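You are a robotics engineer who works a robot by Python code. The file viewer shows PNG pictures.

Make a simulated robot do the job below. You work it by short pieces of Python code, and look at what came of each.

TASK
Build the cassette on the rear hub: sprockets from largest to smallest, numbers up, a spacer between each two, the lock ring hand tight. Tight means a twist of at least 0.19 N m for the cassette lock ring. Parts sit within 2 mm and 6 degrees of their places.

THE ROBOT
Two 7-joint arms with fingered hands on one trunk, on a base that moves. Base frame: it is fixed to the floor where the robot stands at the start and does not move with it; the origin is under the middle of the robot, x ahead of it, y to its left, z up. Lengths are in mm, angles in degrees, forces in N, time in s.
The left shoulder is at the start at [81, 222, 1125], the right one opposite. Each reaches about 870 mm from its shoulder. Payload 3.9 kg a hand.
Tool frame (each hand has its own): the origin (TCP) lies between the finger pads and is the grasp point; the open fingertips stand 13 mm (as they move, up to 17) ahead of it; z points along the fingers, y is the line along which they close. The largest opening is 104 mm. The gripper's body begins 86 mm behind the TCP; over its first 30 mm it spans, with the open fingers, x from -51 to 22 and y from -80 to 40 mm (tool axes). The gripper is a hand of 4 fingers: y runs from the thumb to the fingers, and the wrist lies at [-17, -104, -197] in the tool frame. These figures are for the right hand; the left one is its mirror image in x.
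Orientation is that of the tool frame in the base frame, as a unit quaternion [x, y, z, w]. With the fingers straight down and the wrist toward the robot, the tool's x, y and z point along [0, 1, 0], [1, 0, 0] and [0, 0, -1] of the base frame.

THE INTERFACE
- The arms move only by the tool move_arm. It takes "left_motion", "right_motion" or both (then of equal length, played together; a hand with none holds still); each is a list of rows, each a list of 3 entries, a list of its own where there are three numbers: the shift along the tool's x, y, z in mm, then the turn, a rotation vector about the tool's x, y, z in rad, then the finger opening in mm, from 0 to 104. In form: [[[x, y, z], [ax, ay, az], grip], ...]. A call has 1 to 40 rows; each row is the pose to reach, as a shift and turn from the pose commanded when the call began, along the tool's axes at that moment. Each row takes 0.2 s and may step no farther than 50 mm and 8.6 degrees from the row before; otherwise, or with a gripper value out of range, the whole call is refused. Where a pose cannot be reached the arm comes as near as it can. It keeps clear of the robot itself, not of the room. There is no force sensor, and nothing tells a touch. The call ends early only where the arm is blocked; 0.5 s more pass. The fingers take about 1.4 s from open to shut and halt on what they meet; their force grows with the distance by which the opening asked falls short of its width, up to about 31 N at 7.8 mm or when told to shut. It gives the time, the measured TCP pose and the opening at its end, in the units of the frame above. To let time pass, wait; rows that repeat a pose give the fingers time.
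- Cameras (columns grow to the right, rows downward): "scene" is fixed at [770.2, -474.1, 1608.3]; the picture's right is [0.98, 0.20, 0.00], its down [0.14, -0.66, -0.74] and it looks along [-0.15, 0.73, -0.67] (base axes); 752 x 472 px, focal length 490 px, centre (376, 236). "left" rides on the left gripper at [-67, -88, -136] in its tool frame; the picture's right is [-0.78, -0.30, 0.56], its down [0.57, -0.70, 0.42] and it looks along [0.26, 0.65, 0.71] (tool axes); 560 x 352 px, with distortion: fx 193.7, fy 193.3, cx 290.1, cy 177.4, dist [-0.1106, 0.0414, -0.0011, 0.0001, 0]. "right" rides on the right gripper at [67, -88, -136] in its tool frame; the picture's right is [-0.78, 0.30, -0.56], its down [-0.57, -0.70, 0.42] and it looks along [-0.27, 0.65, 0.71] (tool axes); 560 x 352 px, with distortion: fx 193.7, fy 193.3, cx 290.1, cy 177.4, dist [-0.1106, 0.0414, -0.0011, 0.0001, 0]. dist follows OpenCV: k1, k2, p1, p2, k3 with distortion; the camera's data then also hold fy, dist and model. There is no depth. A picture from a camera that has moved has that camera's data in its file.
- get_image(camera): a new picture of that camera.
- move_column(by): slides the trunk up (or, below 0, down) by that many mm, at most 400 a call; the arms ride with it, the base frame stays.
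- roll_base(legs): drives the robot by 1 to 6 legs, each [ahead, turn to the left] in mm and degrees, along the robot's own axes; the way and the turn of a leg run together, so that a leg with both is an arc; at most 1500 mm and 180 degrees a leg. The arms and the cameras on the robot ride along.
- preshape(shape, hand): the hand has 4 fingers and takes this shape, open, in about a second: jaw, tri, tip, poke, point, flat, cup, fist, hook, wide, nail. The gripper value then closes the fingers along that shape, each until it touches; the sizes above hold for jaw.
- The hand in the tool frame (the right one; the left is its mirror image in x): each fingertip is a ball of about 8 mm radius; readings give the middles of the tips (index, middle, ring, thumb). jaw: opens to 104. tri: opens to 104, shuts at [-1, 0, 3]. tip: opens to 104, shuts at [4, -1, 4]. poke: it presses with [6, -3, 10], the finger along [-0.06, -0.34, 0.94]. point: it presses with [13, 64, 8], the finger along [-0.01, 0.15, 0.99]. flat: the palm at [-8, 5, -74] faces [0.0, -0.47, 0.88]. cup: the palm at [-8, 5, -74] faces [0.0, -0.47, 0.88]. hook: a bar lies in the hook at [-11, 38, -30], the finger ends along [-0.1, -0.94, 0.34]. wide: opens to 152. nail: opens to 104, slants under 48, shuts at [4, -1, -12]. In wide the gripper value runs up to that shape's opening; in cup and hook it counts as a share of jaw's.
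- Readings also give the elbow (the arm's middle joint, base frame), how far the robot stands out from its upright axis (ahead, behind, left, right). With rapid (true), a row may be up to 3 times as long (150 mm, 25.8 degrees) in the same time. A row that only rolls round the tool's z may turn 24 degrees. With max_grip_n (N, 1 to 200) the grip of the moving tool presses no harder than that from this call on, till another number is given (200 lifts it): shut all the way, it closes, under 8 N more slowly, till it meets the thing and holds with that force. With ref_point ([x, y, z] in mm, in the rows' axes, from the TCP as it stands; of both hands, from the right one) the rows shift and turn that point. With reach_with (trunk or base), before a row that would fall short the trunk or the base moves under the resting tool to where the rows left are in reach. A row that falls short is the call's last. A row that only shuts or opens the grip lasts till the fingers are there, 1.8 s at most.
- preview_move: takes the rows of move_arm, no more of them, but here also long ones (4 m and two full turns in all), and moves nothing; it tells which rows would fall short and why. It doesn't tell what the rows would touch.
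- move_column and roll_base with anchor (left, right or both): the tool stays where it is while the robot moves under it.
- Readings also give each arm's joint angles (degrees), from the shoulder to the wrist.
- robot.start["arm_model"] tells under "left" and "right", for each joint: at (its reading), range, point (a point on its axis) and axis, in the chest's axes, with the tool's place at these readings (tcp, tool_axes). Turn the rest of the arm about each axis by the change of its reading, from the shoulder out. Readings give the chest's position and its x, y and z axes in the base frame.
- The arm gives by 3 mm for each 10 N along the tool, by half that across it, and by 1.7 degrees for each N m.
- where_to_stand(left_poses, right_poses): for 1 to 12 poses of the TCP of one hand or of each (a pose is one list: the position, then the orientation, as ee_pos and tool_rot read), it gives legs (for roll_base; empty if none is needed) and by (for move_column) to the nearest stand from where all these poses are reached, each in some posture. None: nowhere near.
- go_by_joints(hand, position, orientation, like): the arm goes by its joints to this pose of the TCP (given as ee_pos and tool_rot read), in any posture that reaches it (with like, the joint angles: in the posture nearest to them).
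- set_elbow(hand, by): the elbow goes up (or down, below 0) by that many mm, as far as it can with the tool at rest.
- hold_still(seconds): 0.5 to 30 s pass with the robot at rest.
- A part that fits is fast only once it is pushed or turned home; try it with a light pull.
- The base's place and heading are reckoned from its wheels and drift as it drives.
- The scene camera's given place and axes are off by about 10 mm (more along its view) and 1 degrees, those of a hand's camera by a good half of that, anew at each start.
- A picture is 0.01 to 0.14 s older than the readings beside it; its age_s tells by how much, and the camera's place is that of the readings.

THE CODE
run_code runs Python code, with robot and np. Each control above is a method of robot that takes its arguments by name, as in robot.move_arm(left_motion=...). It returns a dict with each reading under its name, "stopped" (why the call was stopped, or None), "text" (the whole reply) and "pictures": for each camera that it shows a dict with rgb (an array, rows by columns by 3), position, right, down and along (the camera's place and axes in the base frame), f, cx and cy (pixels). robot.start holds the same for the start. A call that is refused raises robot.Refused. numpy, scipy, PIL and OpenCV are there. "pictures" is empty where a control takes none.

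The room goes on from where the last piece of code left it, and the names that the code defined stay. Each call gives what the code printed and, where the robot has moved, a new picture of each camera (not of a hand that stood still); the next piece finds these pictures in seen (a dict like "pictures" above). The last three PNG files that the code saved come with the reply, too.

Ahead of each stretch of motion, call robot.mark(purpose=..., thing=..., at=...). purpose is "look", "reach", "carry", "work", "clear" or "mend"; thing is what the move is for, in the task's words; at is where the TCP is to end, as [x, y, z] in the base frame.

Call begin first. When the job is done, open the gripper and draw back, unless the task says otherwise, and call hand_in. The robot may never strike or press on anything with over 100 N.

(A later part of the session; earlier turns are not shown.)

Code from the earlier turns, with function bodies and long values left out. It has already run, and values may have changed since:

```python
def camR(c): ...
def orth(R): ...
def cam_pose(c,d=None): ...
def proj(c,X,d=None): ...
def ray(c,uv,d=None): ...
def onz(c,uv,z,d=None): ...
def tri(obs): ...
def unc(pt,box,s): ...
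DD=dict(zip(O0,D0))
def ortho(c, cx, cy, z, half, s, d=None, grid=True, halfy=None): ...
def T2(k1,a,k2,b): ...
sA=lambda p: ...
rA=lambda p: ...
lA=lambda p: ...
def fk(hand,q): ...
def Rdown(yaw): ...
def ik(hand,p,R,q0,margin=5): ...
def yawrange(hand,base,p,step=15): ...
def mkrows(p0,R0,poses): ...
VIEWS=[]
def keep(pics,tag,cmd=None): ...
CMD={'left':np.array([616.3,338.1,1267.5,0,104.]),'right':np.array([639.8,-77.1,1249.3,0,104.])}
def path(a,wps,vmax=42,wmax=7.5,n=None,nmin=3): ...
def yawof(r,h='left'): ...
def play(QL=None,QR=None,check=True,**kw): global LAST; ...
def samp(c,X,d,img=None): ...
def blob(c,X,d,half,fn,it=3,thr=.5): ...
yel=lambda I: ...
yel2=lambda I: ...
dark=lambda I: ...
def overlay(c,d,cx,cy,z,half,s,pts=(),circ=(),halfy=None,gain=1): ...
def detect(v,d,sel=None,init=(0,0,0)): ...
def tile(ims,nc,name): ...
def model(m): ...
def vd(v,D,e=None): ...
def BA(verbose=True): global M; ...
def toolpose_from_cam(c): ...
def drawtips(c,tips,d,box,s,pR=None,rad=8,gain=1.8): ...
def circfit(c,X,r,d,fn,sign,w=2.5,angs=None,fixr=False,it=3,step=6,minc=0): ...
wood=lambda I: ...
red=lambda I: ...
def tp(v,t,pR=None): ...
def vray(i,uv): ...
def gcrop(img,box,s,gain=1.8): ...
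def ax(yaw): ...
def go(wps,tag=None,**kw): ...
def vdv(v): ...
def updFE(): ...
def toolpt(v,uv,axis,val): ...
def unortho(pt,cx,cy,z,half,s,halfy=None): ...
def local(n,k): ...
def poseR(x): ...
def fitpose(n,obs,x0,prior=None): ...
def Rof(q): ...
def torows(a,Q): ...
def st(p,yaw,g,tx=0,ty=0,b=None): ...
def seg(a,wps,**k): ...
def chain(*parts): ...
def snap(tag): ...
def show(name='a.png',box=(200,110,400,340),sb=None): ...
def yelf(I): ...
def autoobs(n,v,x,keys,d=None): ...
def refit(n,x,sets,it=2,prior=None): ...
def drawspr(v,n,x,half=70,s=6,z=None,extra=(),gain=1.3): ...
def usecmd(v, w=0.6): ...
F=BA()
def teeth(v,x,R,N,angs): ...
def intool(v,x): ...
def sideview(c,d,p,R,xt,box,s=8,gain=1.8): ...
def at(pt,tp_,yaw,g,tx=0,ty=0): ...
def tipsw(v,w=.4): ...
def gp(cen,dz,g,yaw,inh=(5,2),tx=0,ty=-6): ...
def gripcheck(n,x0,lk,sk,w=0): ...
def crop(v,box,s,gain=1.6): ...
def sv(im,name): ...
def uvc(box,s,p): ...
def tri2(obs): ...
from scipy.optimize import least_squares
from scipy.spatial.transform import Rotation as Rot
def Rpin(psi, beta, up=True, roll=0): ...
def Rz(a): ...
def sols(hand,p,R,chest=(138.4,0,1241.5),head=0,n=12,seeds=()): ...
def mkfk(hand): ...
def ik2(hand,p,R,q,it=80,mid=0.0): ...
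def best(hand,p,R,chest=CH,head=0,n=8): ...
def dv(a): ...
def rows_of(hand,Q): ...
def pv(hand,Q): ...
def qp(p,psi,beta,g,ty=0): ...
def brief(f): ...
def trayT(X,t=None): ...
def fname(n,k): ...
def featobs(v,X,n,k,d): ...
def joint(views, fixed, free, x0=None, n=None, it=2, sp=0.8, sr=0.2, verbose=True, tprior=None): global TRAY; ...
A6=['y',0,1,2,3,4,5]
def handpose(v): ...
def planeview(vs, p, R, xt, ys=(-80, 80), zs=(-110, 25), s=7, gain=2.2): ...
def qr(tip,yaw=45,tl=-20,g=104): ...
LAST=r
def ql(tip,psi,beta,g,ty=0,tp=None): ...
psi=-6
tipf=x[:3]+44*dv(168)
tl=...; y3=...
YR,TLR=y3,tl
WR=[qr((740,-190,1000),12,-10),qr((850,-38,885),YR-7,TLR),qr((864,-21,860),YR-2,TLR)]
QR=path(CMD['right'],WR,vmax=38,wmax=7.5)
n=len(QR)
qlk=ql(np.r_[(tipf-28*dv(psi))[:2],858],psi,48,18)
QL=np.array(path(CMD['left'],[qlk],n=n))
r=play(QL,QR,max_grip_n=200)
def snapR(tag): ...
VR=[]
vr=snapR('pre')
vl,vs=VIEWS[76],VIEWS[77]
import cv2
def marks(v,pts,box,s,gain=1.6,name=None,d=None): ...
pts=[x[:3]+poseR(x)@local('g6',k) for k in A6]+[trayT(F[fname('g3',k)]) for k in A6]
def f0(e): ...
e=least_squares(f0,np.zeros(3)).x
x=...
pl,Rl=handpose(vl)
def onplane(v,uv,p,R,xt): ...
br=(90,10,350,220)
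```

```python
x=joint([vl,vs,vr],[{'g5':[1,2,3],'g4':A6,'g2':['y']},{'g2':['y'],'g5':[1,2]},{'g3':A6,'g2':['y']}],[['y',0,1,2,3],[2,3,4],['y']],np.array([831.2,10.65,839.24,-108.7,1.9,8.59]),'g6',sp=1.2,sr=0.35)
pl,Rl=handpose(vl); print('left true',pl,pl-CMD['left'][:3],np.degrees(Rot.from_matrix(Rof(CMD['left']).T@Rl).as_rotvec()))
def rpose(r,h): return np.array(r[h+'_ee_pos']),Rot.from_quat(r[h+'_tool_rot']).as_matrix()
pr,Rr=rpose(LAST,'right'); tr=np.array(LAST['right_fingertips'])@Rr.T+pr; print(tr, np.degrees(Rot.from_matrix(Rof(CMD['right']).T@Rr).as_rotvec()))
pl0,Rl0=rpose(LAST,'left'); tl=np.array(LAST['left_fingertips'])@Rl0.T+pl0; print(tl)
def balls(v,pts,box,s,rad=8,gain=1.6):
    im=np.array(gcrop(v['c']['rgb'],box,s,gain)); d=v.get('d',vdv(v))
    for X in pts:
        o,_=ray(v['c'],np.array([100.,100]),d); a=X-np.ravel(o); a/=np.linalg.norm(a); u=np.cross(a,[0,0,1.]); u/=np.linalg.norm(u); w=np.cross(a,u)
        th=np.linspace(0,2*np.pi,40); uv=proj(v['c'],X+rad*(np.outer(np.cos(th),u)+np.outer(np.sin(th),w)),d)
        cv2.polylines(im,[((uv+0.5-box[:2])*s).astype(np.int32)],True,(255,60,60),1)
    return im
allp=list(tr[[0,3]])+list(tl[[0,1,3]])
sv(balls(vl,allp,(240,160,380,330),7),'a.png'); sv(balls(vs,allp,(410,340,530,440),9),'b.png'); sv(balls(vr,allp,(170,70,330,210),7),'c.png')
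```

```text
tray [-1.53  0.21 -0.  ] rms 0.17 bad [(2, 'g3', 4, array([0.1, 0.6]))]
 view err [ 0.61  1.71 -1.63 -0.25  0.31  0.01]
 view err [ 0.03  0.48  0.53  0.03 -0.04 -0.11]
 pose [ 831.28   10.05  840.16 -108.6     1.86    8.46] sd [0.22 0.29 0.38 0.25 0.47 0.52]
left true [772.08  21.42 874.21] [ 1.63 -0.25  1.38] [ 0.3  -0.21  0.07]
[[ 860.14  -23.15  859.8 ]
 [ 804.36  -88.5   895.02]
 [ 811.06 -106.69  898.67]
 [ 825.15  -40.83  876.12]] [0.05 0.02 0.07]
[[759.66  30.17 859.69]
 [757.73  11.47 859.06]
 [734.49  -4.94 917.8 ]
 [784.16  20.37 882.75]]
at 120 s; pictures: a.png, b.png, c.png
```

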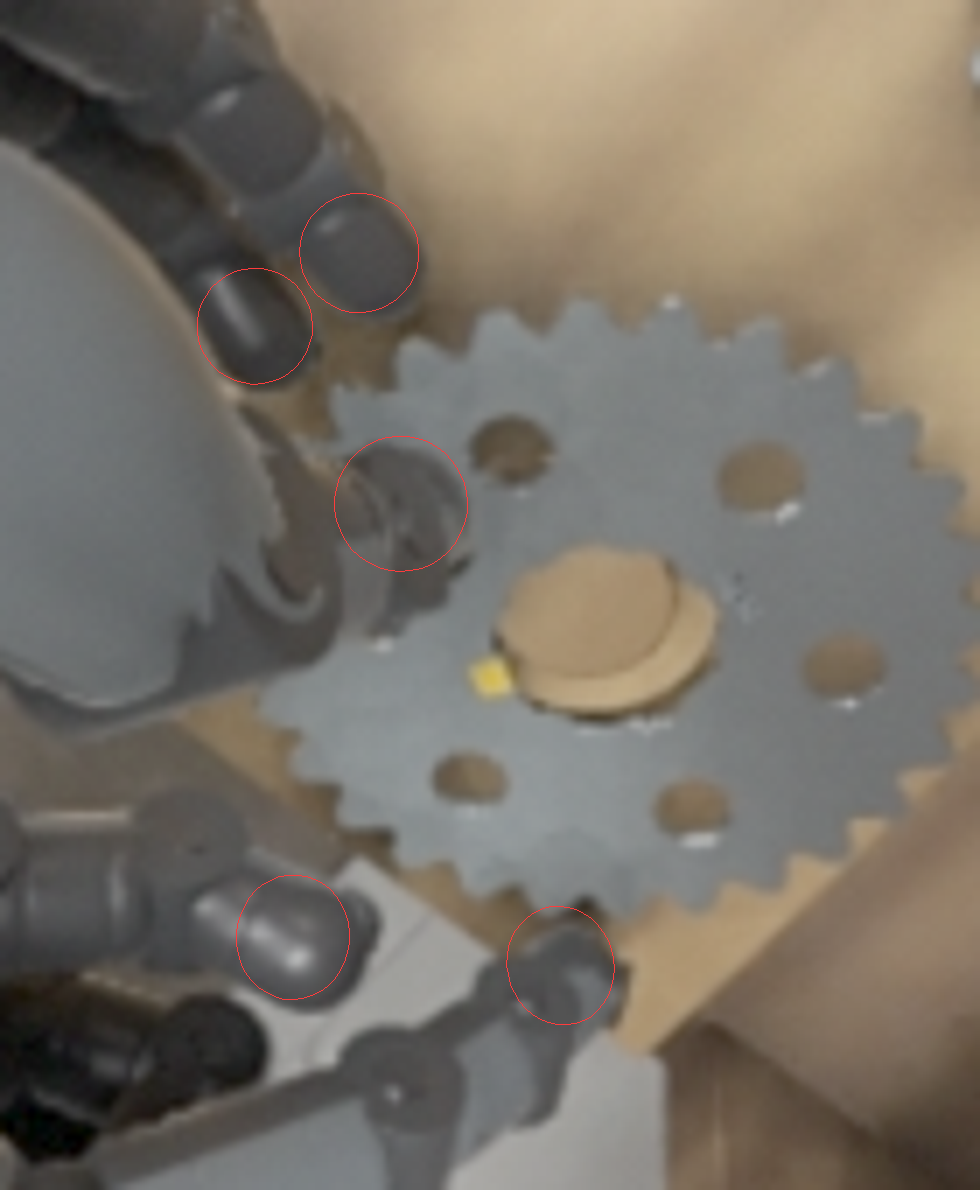

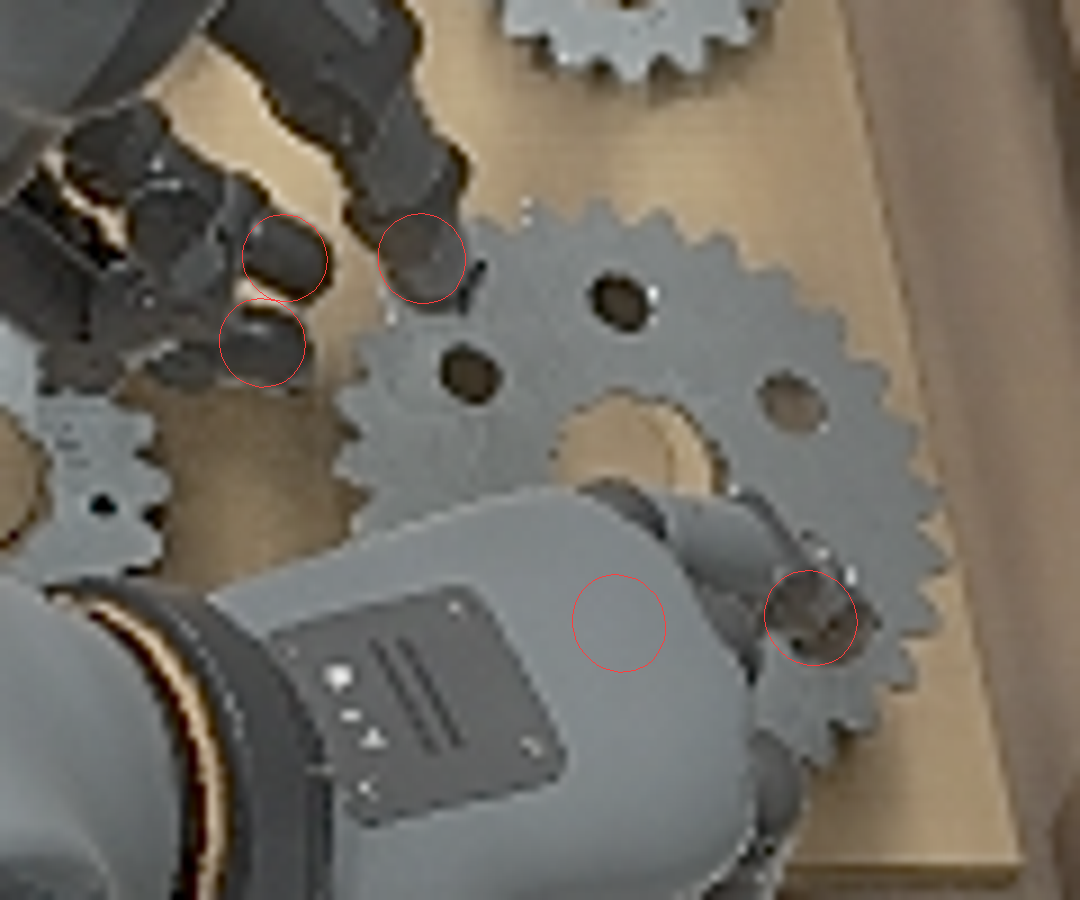

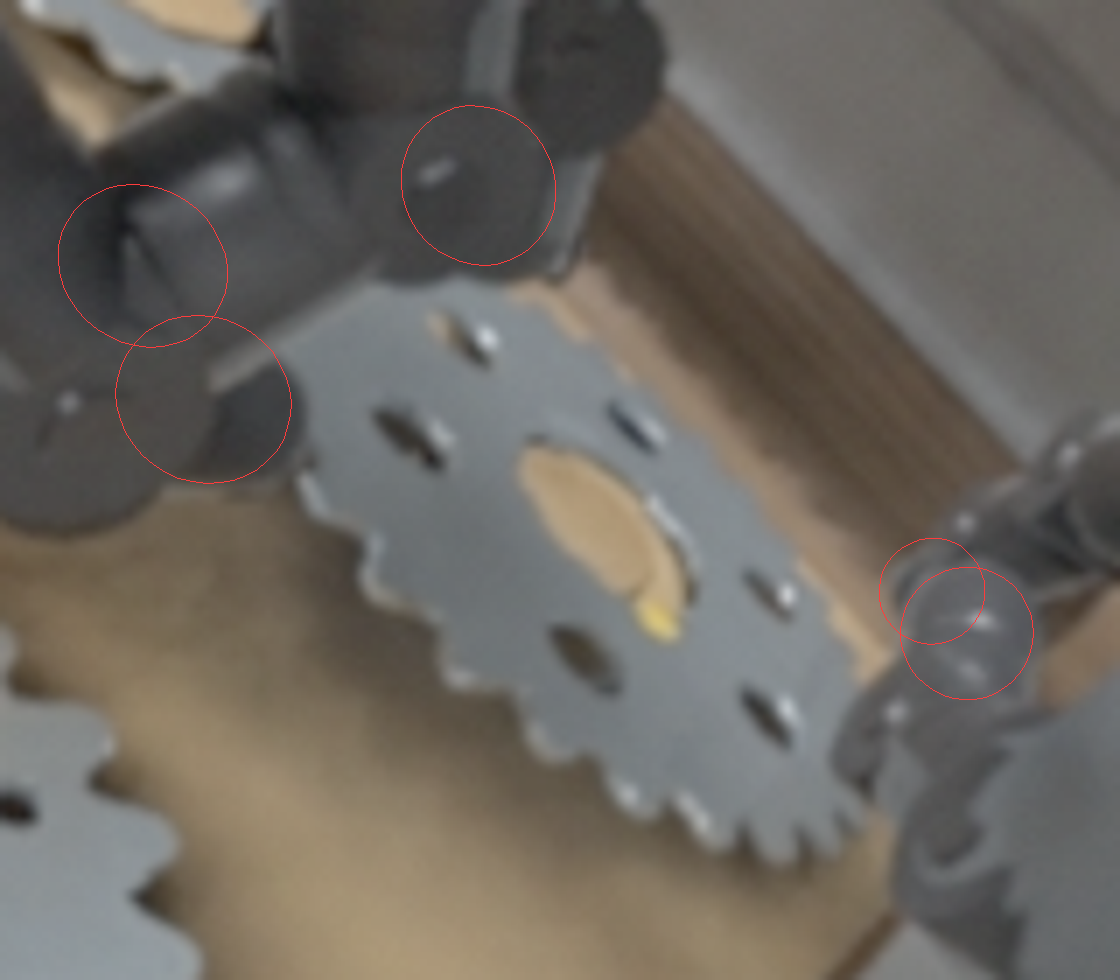

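```python
psi=-10; TP=(1.9,16.3,3.55)
Cc=np.array([831.25,10.3,839.5])
tip_f=Cc+49*dv(158)
qpre=ql(np.r_[(tip_f-18*dv(psi))[:2],838.6],psi,48,18,tp=TP)
qmid=ql(np.r_[(tip_f-21*dv(psi))[:2],847],psi,48,18,tp=TP)
QL=path(CMD['left'],[qmid,qpre],n=7)
QR=path(CMD['right'],[qr((869,-15,846),33,TLR),qr((869.7,-14.3,838.7),33,TLR)],n=7)
print(np.round(QL,1)); print(np.round(QR,1))
robot.mark(purpose='reach',thing='largest sprocket',at=[float(a) for a in qpre[:3]])
r=play(QL,QR)
print(np.array(r['right_ee_pos'])-CMD['right'][:3],r['right_joint angles'],r['right_fingertips'])
snap('pin'); vr=snapR('pin'); vl,vs=VIEWS[-2:]; usecmd(vl,0.6)
def alltips():
    out=[]
    for h in('left','right'):
        p,R=rpose(LAST,h); out.append(np.array(LAST[h+'_fingertips'])@R.T+p)
    return out
tl,tr=alltips(); print(tl,tr)
sv(crop(len(VIEWS)-2,(220,140,400,340),6),'a.png'); sv(crop(len(VIEWS)-1,(410,340,530,440),9),'b.png'); sv(gcrop(vr['c']['rgb'],(100,30,330,210),6,1.6),'c.png')
```

```text
[[ 770.6   23.   872.4 -186.5   18.    42.     0. ]
 [ 771.1   25.5  871.2 -187.4   18.    42.     0. ]
 [ 772.    28.7  868.8 -188.5   18.    42.     0. ]
 [ 773.6   31.6  864.6 -189.7   18.    42.     0. ]
 [ 775.7   32.5  858.7 -190.    18.    42.     0. ]
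 [ 777.3   32.2  854.3 -190.    18.    42.     0. ]
 [ 778.    32.   852.1 -190.    18.    42.     0. ]]
[[820.5 -64.3 840.1  33.  104.  -16.    0. ]
 [821.8 -62.6 837.2  33.  104.  -16.    0. ]
 [823.3 -60.9 833.4  33.  104.  -16.    0. ]
 [824.4 -59.6 829.2  33.  104.  -16.    0. ]
 [825.1 -58.9 824.9  33.  104.  -16.    0. ]
 [825.3 -58.6 821.7  33.  104.  -16.    0. ]
 [825.4 -58.6 820.1  33.  104.  -16.    0. ]]
t 122.9 stopped None cmd [ 778.01   31.96  852.14 -190.     18.     42.      0.  ] d [-1.71 -0.36  1.06] yaw 169.92 tilt [37.58 -6.66] grip 18.1
[-1.82  0.36 -0.3 ] [79.4, 37.4, -114.4, 60.2, -99.1, -2.9, -149.8] [[13.4, 64.1, -1.3], [-11.2, -6.9, -56.7], [-30.1, -10.0, -61.4], [17.5, 29.6, -26.6]]
views 78 79 cam-cmd [-2.61 -0.04  3.3 ] rot err [-0.27  0.14  0.14] tips [[-7.4, 16.5, 4.1], [10.5, 15.0, 2.1], [30.1, -6.8, -54.2], [-0.3, -18.2, 3.1]]
[[768.16  40.56 839.16]
 [764.83  22.98 841.64]
 [740.49   7.37 898.15]
 [791.75  29.16 863.01]] [[867.7  -13.7  838.91]
 [810.97 -79.89 872.32]
 [817.66 -98.09 875.92]
 [831.78 -32.14 853.63]]
at 123 s; pictures: scene, right, left, a.png, b.png, c.png
```

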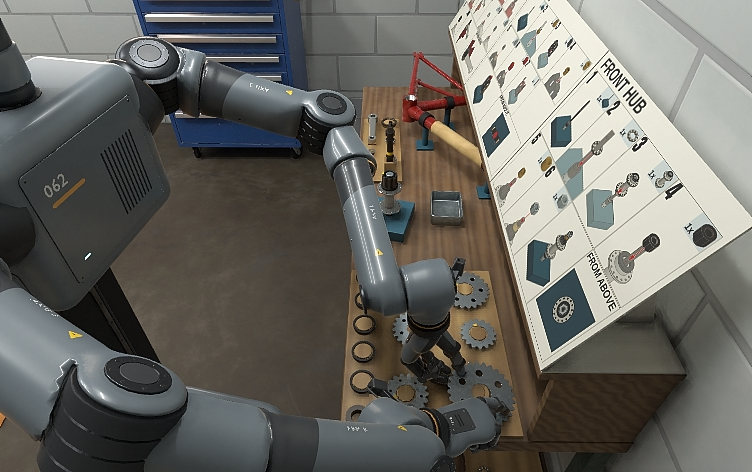

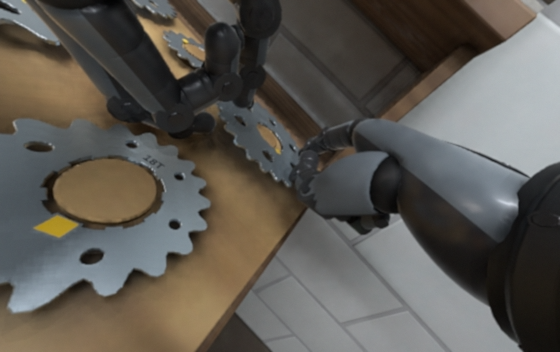

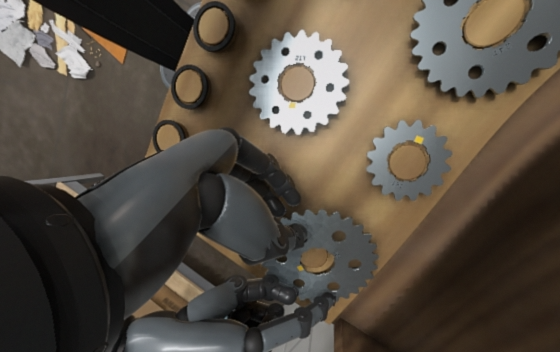

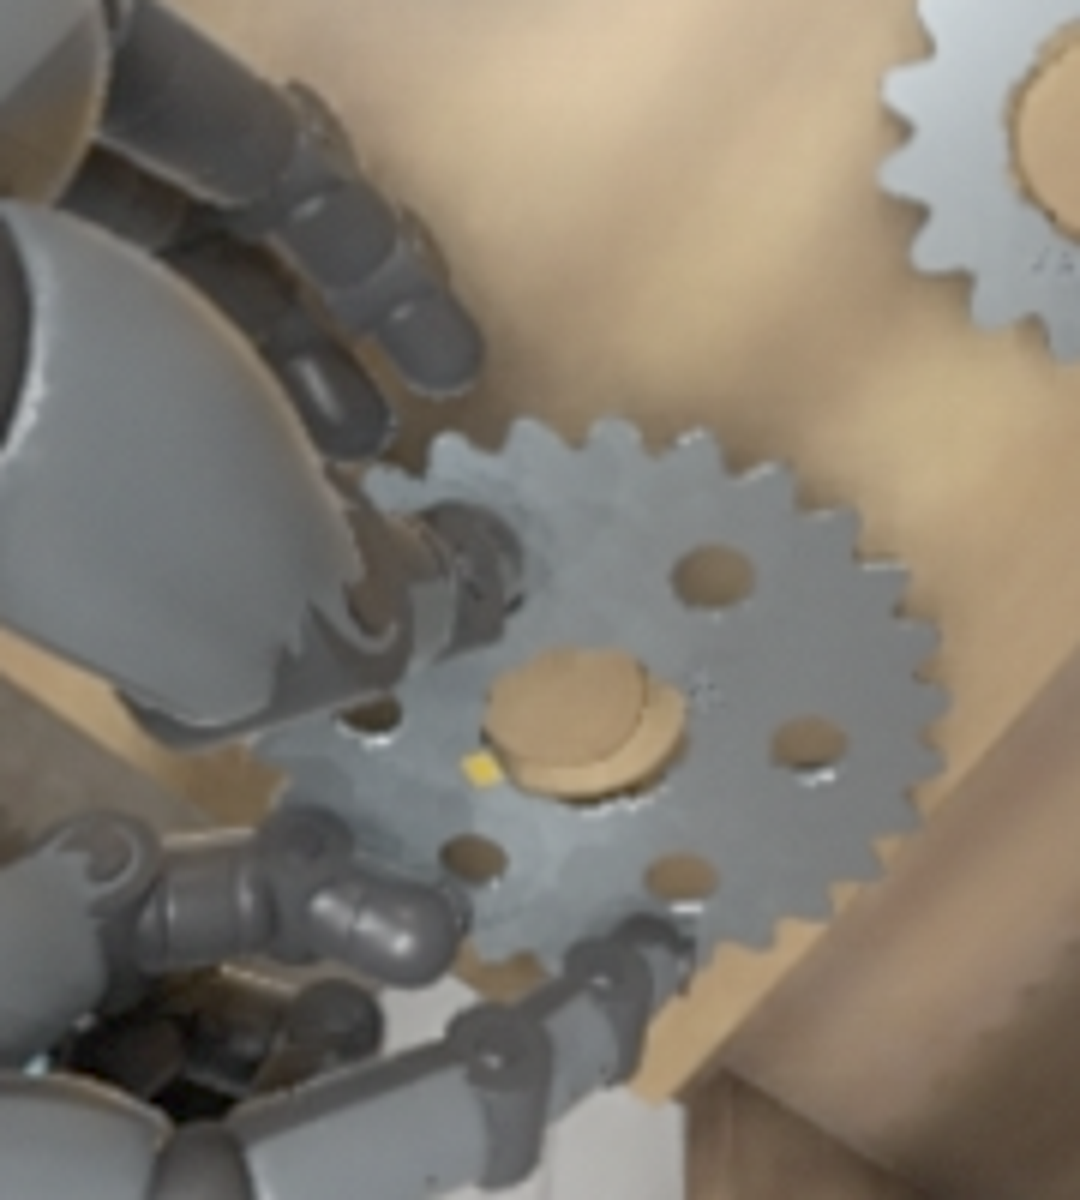

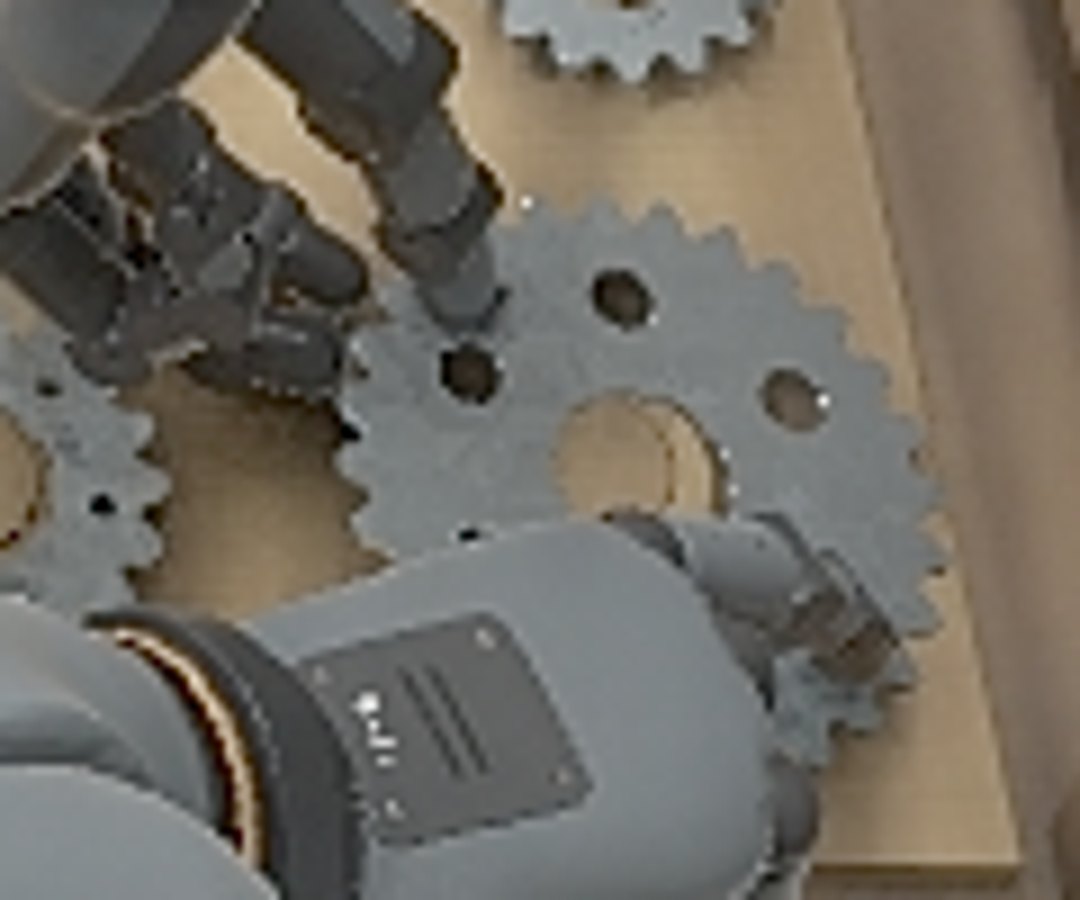

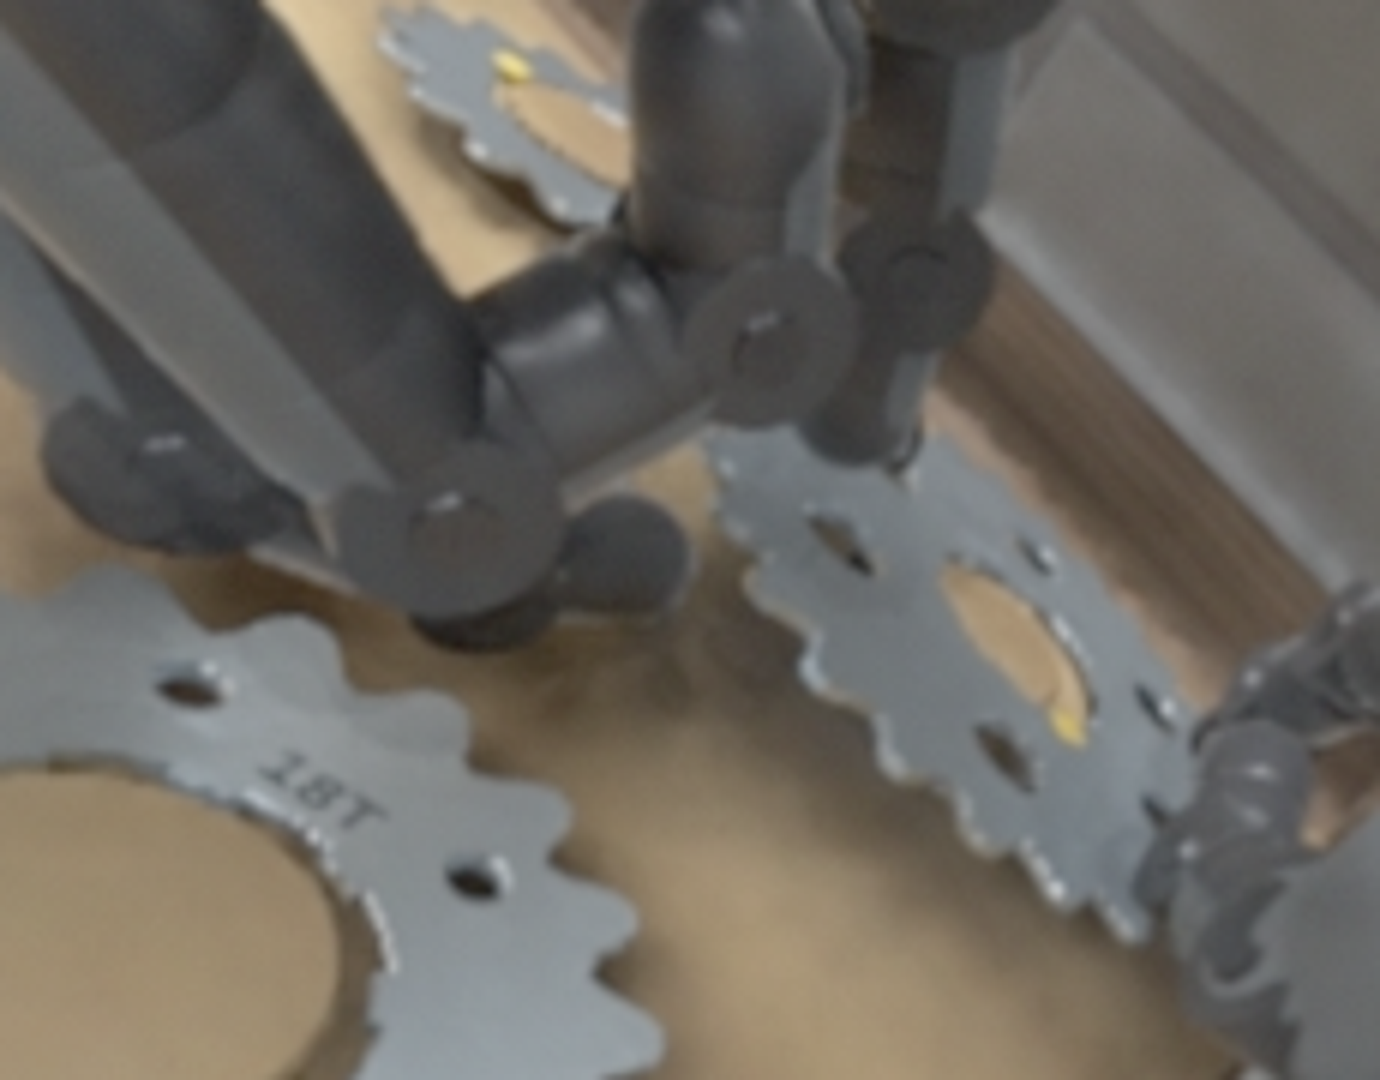

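```python
x=joint([vl,vs,vr],[{'g5':[1,2],'g4':A6,'g2':['y']},{'g2':['y'],'g5':[1,2]},{'g3':['y',1,2,3,4],'g2':['y']}],[['y',0,1,2,3],[2,3,4],['y']],x.copy(),'g6',sp=1.2,sr=0.35)
pl,Rl=handpose(vl); print('left true',pl,pl-CMD['left'][:3],np.degrees(Rot.from_matrix(Rof(CMD['left']).T@Rl).as_rotvec()))
tl2=np.array(LAST['left_fingertips'])@Rl.T+pl; print(tl2)
def inplate(x,P):
    q=(np.array(P)-x[:3])@Rot.from_rotvec(np.radians([x[4],x[5],0])).as_matrix(); return np.c_[np.hypot(q[:,0],q[:,1]),np.degrees(np.arctan2(q[:,1],q[:,0])),q[:,2]]
print(inplate(x,tl2),inplate(x,tl)); print(inplate(x,tr[[0,3]]))
for a in (140,150,158,168,180): print(a, x[:3]+Rot.from_rotvec(np.radians([x[4],x[5],0])).apply(55*dv(a)+[0,0,-2]))
sv(planeview(vr,pl,Rl,11,ys=(-30,65),zs=(-50,40),s=10,gain=1.7),'a.png')
```

```text
tray [-1.63  0.12  0.12] rms 0.18 bad [(0, None, 0, array([ 0.7, -0.1])), (1, 'g5', 1, array([0.6, 0.2]))]
 view err [ 0.54  1.62 -2.15 -0.08  0.33 -0.15]
 view err [-0.61  0.61  2.27  0.22  0.21 -0.42]
 pose [ 831.11   10.23  840.86 -109.06    1.7     8.22] sd [0.23 0.29 0.34 0.25 0.44 0.49]
left true [779.    32.03 854.68] [0.99 0.07 2.54] [-0.06 -0.17  0.13]
[[770.9   41.02 840.63]
 [767.58  23.42 843.06]
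 [743.05   7.63 899.43]
 [794.42  29.58 864.54]]
[[  66.92  152.75   -9.74]
 [  64.51  168.27   -7.29]
 [  95.53 -179.37   45.44]
 [  44.4   153.28   17.61]] [[  68.93  154.07  -11.58]
 [  66.89  169.12   -9.08]
 [  97.89 -179.21   43.81]
 [  46.37  155.15   15.73]]
[[ 43.58 -33.26   4.  ]
 [ 42.   -91.71  13.98]]
140 [789.2   45.54 845.95]
150 [783.74  37.68 846.5 ]
158 [780.39  30.78 846.78]
168 [777.6   21.61 846.91]
180 [776.39  10.17 846.74]
at 123 s; pictures: a.png
```

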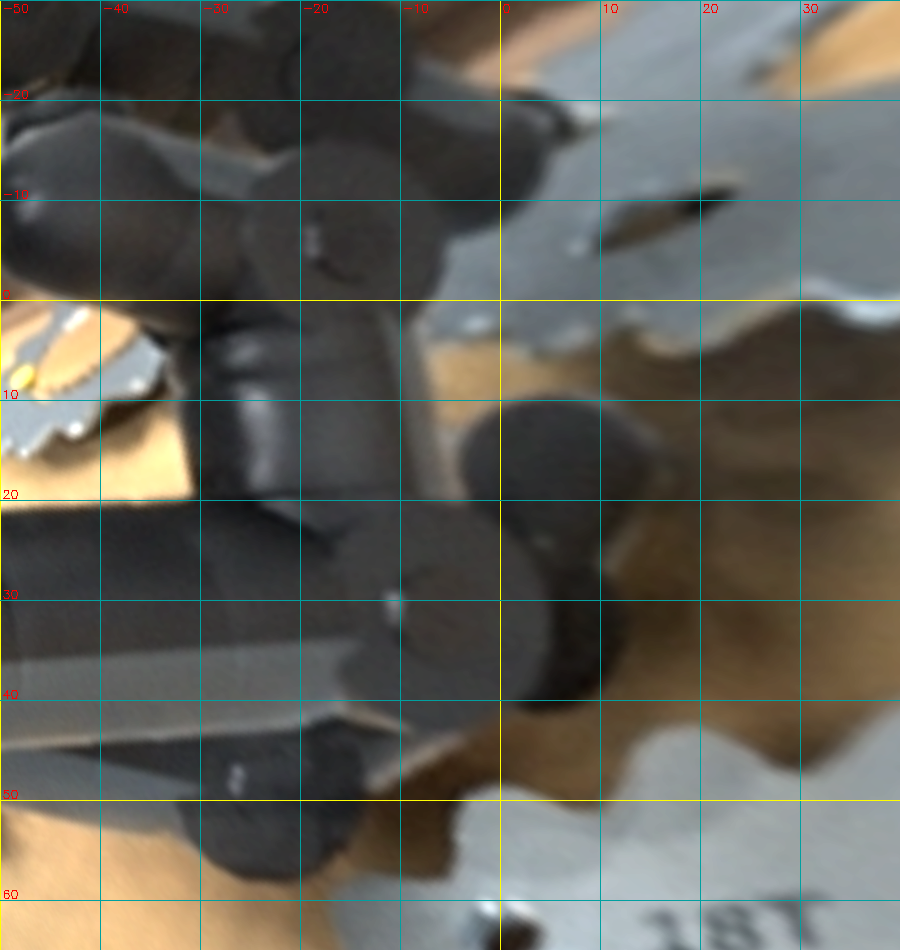

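```python
R0=Rof(CMD['left']); t0=CMD['left'][:3]+R0@np.array(TP); print(t0)
TP2=(1.9,23.4,3.6)
qa=ql(np.r_[t0[:2]-1.5*dv(psi)[:2],840.5],psi,55,32,tp=TP2)
qb=ql(np.r_[t0[:2],837.6],psi,55,32,tp=TP2)
qc=ql(np.r_[t0[:2]+15*dv(psi)[:2],837.4],psi,55,32,tp=TP2)
qa0=(CMD['left']+qa)/2; qa0[4]=32; qa0[2]+=2
QL=np.array([qa0,qa,qb]+[qb+(qc-qb)*s for s in (0.25,0.5,0.75,1)])
q=CMD['right'].copy(); q[2]-=2.5
QR=np.array([(CMD['right']+q)/2]+[q]*6)
print(np.round(QL,1))
robot.mark(purpose='reach',thing='largest sprocket',at=[float(a) for a in qc[:3]])
r=play(QL,QR)
print(np.array(r['right_ee_pos'])-CMD['right'][:3],r['right_fingertips'])
snap('under'); vr=snapR('under'); vl,vs=VIEWS[-2:]; usecmd(vl,0.6)
tl,tr=alltips(); print(tl,tr)
sv(crop(len(VIEWS)-2,(220,140,400,340),6),'a.png'); sv(crop(len(VIEWS)-1,(410,340,530,440),9),'b.png'); sv(gcrop(vr['c']['rgb'],(100,30,330,210),6,1.6),'c.png')
```

```text
[768.09  31.78 838.6 ]
[[ 780.9   31.5  856.5 -190.    32.    38.5    0. ]
 [ 783.8   30.9  856.9 -190.    32.    35.     0. ]
 [ 785.3   30.7  854.  -190.    32.    35.     0. ]
 [ 789.    30.   853.9 -190.    32.    35.     0. ]
 [ 792.7   29.4  853.9 -190.    32.    35.     0. ]
 [ 796.3   28.7  853.8 -190.    32.    35.     0. ]
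 [ 800.    28.1  853.8 -190.    32.    35.     0. ]]
t 124.8 stopped None cmd [ 800.04   28.08  853.77 -190.     32.     35.      0.  ] d [-3.64  0.52 -0.37] yaw 170.00 tilt [32.01 -6.02] grip 32.0
[-1.92  0.86  2.4 ] [[12.9, 62.8, -1.6], [-11.2, -6.9, -56.7], [-30.1, -10.0, -61.4], [17.5, 29.6, -26.6]]
views 80 81 cam-cmd [-3.9  -0.93  0.93] rot err [-0.32  0.38  0.08] tips [[-8.8, 24.2, 4.0], [11.1, 24.3, 3.8], [30.1, -6.8, -54.2], [0.5, -24.2, 2.1]]
[[780.58  40.3  836.31]
 [776.86  20.75 836.52]
 [766.3    3.7  902.02]
 [817.09  24.43 865.43]] [[866.69 -14.46 839.43]
 [810.61 -79.62 872.36]
 [817.27 -97.84 875.91]
 [831.54 -31.8  853.98]]
at 125 s; pictures: scene, right, left, a.png, b.png, c.png
```

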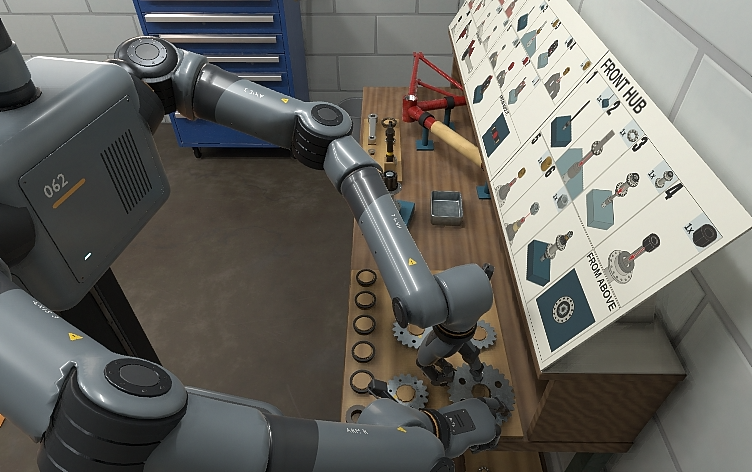

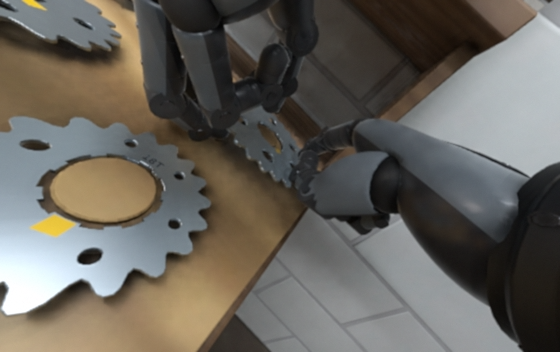

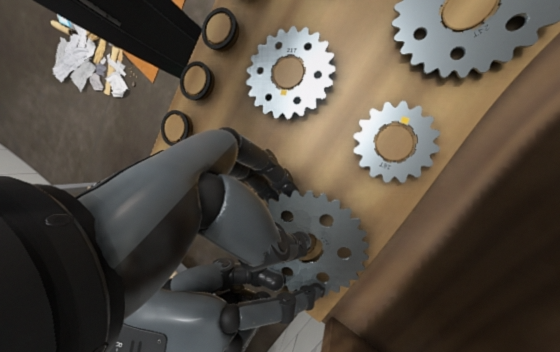

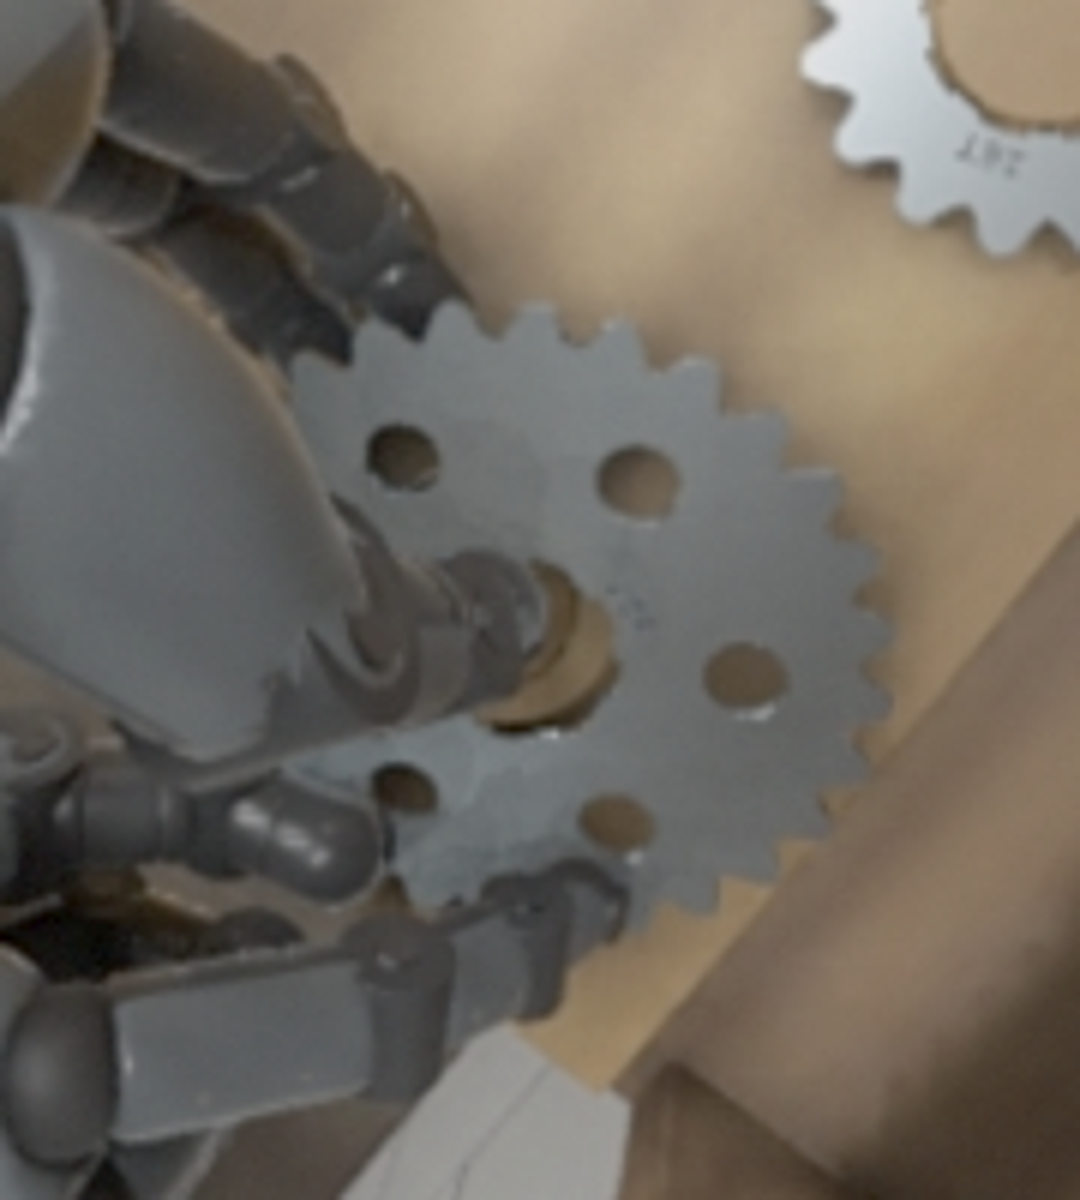

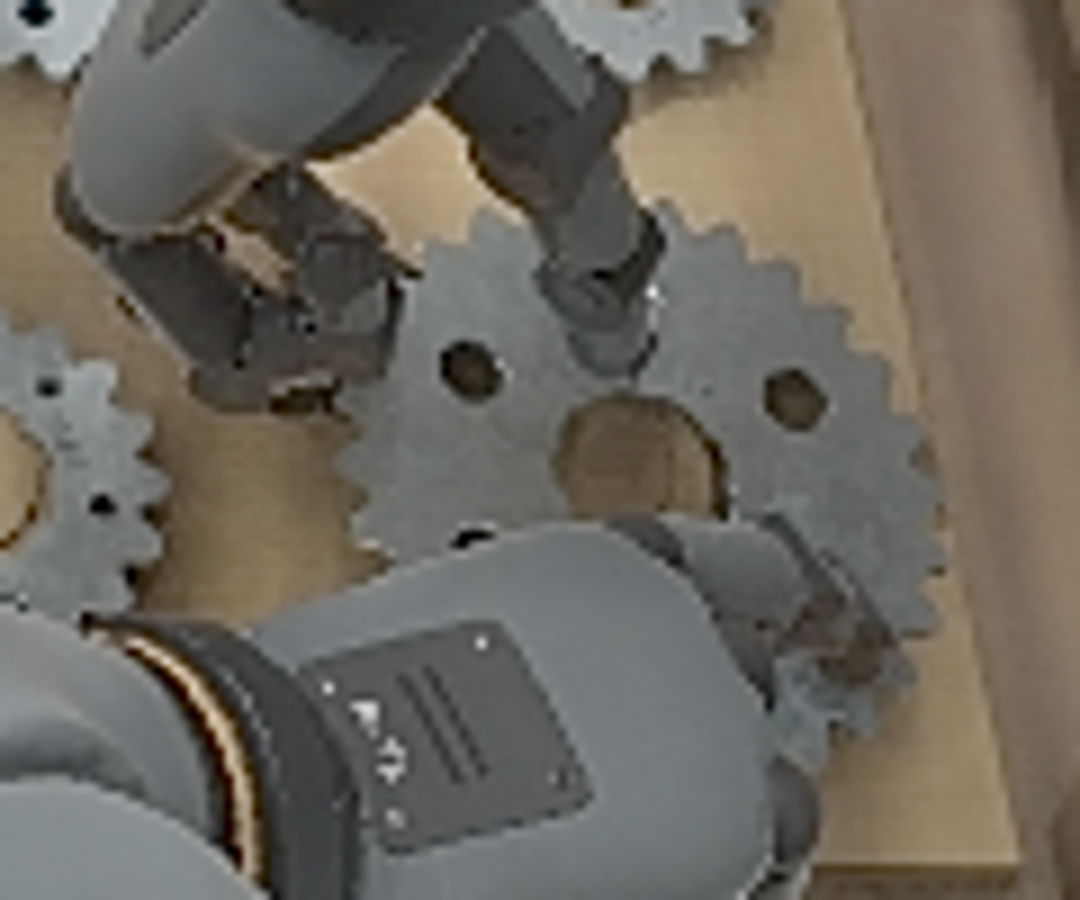

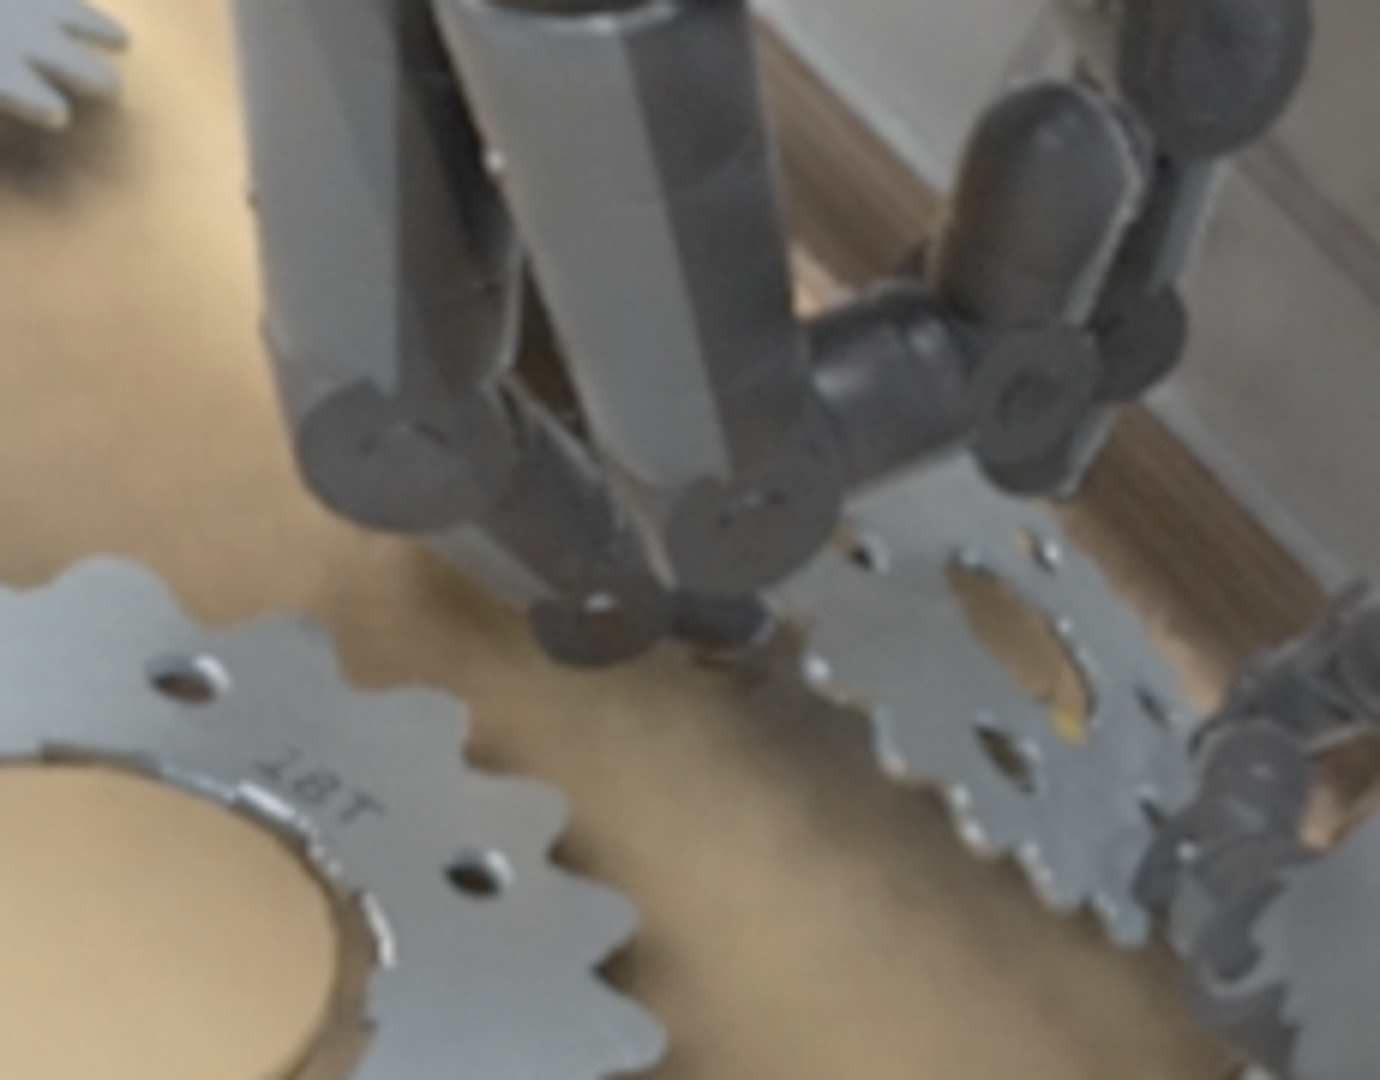

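```python
x=joint([vl,vs],[{'g5':[1,2],'g4':A6,'g2':['y']},{'g2':['y'],'g5':[1,2]}],[[0,1,2,3,4],[2,4]],x.copy(),'g6',sp=1.2,sr=0.35)
pl,Rl=handpose(vl); off=pl-CMD['left'][:3]; print('true-cmd',off)
tl2=np.array(LAST['left_fingertips'])@Rl.T+pl; print(inplate(x,tl2))
mid=tl2[:2].mean(0); tgt=x[:3]+49*dv(163)*np.cos(np.radians(10)); dxy=(tgt-mid)[:2]; print('shift',dxy)
t0=CMD['left'][:3]+Rof(CMD['left'])@np.array([1.2,24.2,3.9])
QL=[]
for s,beta,g,dz in ((0.5,55,32,0),(0.9,54,32,0.8),(1,52,27,2.5),(1,49,22,4.5),(1,46,17,6.5),(0.95,44,12,8)):
    QL.append(ql(np.r_[t0[:2]+s*dxy,t0[2]+dz],psi,beta,g,tp=(1.5,8.2+g/2,3.8)))
q=QL[-1].copy(); q[4]=0; QL+= [q,q.copy(),q.copy()]
QL=np.array(QL); print(np.round(QL,1))
q=CMD['right'].copy(); q[2]+=1.5
QR=np.array([CMD['right']]*3+[q]*6)
```

```text
tray [ 3.98 -3.94 -3.33] rms 0.92 bad [(0, None, 4, array([-1.9, -0.1])), (1, 'g5', 1, array([ 0.2, -3.7])), (1, 'g5', 2, array([-0.2, -3.1])), (1, None, 2, array([0.5, 2.3]))]
 view err [-2.36  9.4  -2.61  0.31 -0.16  3.26]
 pose [ 829.76    1.89  849.8  -112.36    4.46    8.99] sd [0.35 0.41 0.71 0.3  0.71 0.61]
true-cmd [ 0.73 -8.69  3.91]
[[  50.76  145.36  -18.48]
 [  47.69  168.38  -17.43]
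 [  69.   -178.96   46.43]
 [  17.98  130.34   17.51]]
shift [ 0.23 -6.18]
[[ 800.3   25.3  853.7 -190.    32.    35.     0. ]
 [ 800.1   22.9  854.8 -190.    32.    36.     0. ]
 [ 797.5   22.7  855.5 -190.    27.    38.     0. ]
 [ 794.8   23.2  856.7 -190.    22.    41.     0. ]
 [ 792.2   23.6  857.5 -190.    17.    44.     0. ]
 [ 790.    24.3  857.5 -190.    12.    46.     0. ]
 [ 790.    24.3  857.5 -190.     0.    46.     0. ]
 [ 790.    24.3  857.5 -190.     0.    46.     0. ]
 [ 790.    24.3  857.5 -190.     0.    46.     0. ]]
at 125 s; pictures: none, as the robot has not moved
```

```python
TRAY=np.array([-1.6,0.3,0.0]); vl.pop('d',None)
x=joint([vl,vs],[{'g5':[1,2],'g4':A6,'g2':['y']},{}],[[0,1,2,3,4],[2,4]],np.array([831.1,10.2,840.3,-109.,1.7,8.4]),'g6',sp=1.2,sr=0.35,tprior=np.array([0.2,0.2,0.05]))
pl,Rl=handpose(vl); off=pl-CMD['left'][:3]; print('true-cmd',off)
tl2=np.array(LAST['left_fingertips'])@Rl.T+pl; print(inplate(x,tl2))
mid=tl2[:2].mean(0); tgt=x[:3]+49*dv(163)*np.cos(np.radians(10)); dxy=(tgt-mid)[:2]; print('shift',dxy)
pts=[x[:3]+poseR(x)@local('g6',k) for k in A6]
sv(marks(vl,pts,(220,140,400,340),6),'a.png')
```

```text
tray [-1.59  0.29  0.  ] rms 0.1 bad []
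 view err [ 0.36  2.01 -2.6   0.08  0.18 -0.08]
 pose [ 831.17    9.92  841.43 -109.19    2.25    7.75] sd [0.21 0.26 0.49 0.18 0.51 0.45]
true-cmd [ 0.12 -0.29  2.  ]
[[  54.52  147.38  -10.17]
 [  50.64  168.79   -9.78]
 [  69.3  -175.94   54.22]
 [  20.1   133.22   24.2 ]]
shift [ 2.51 -5.76]
at 125 s; pictures: a.png
```

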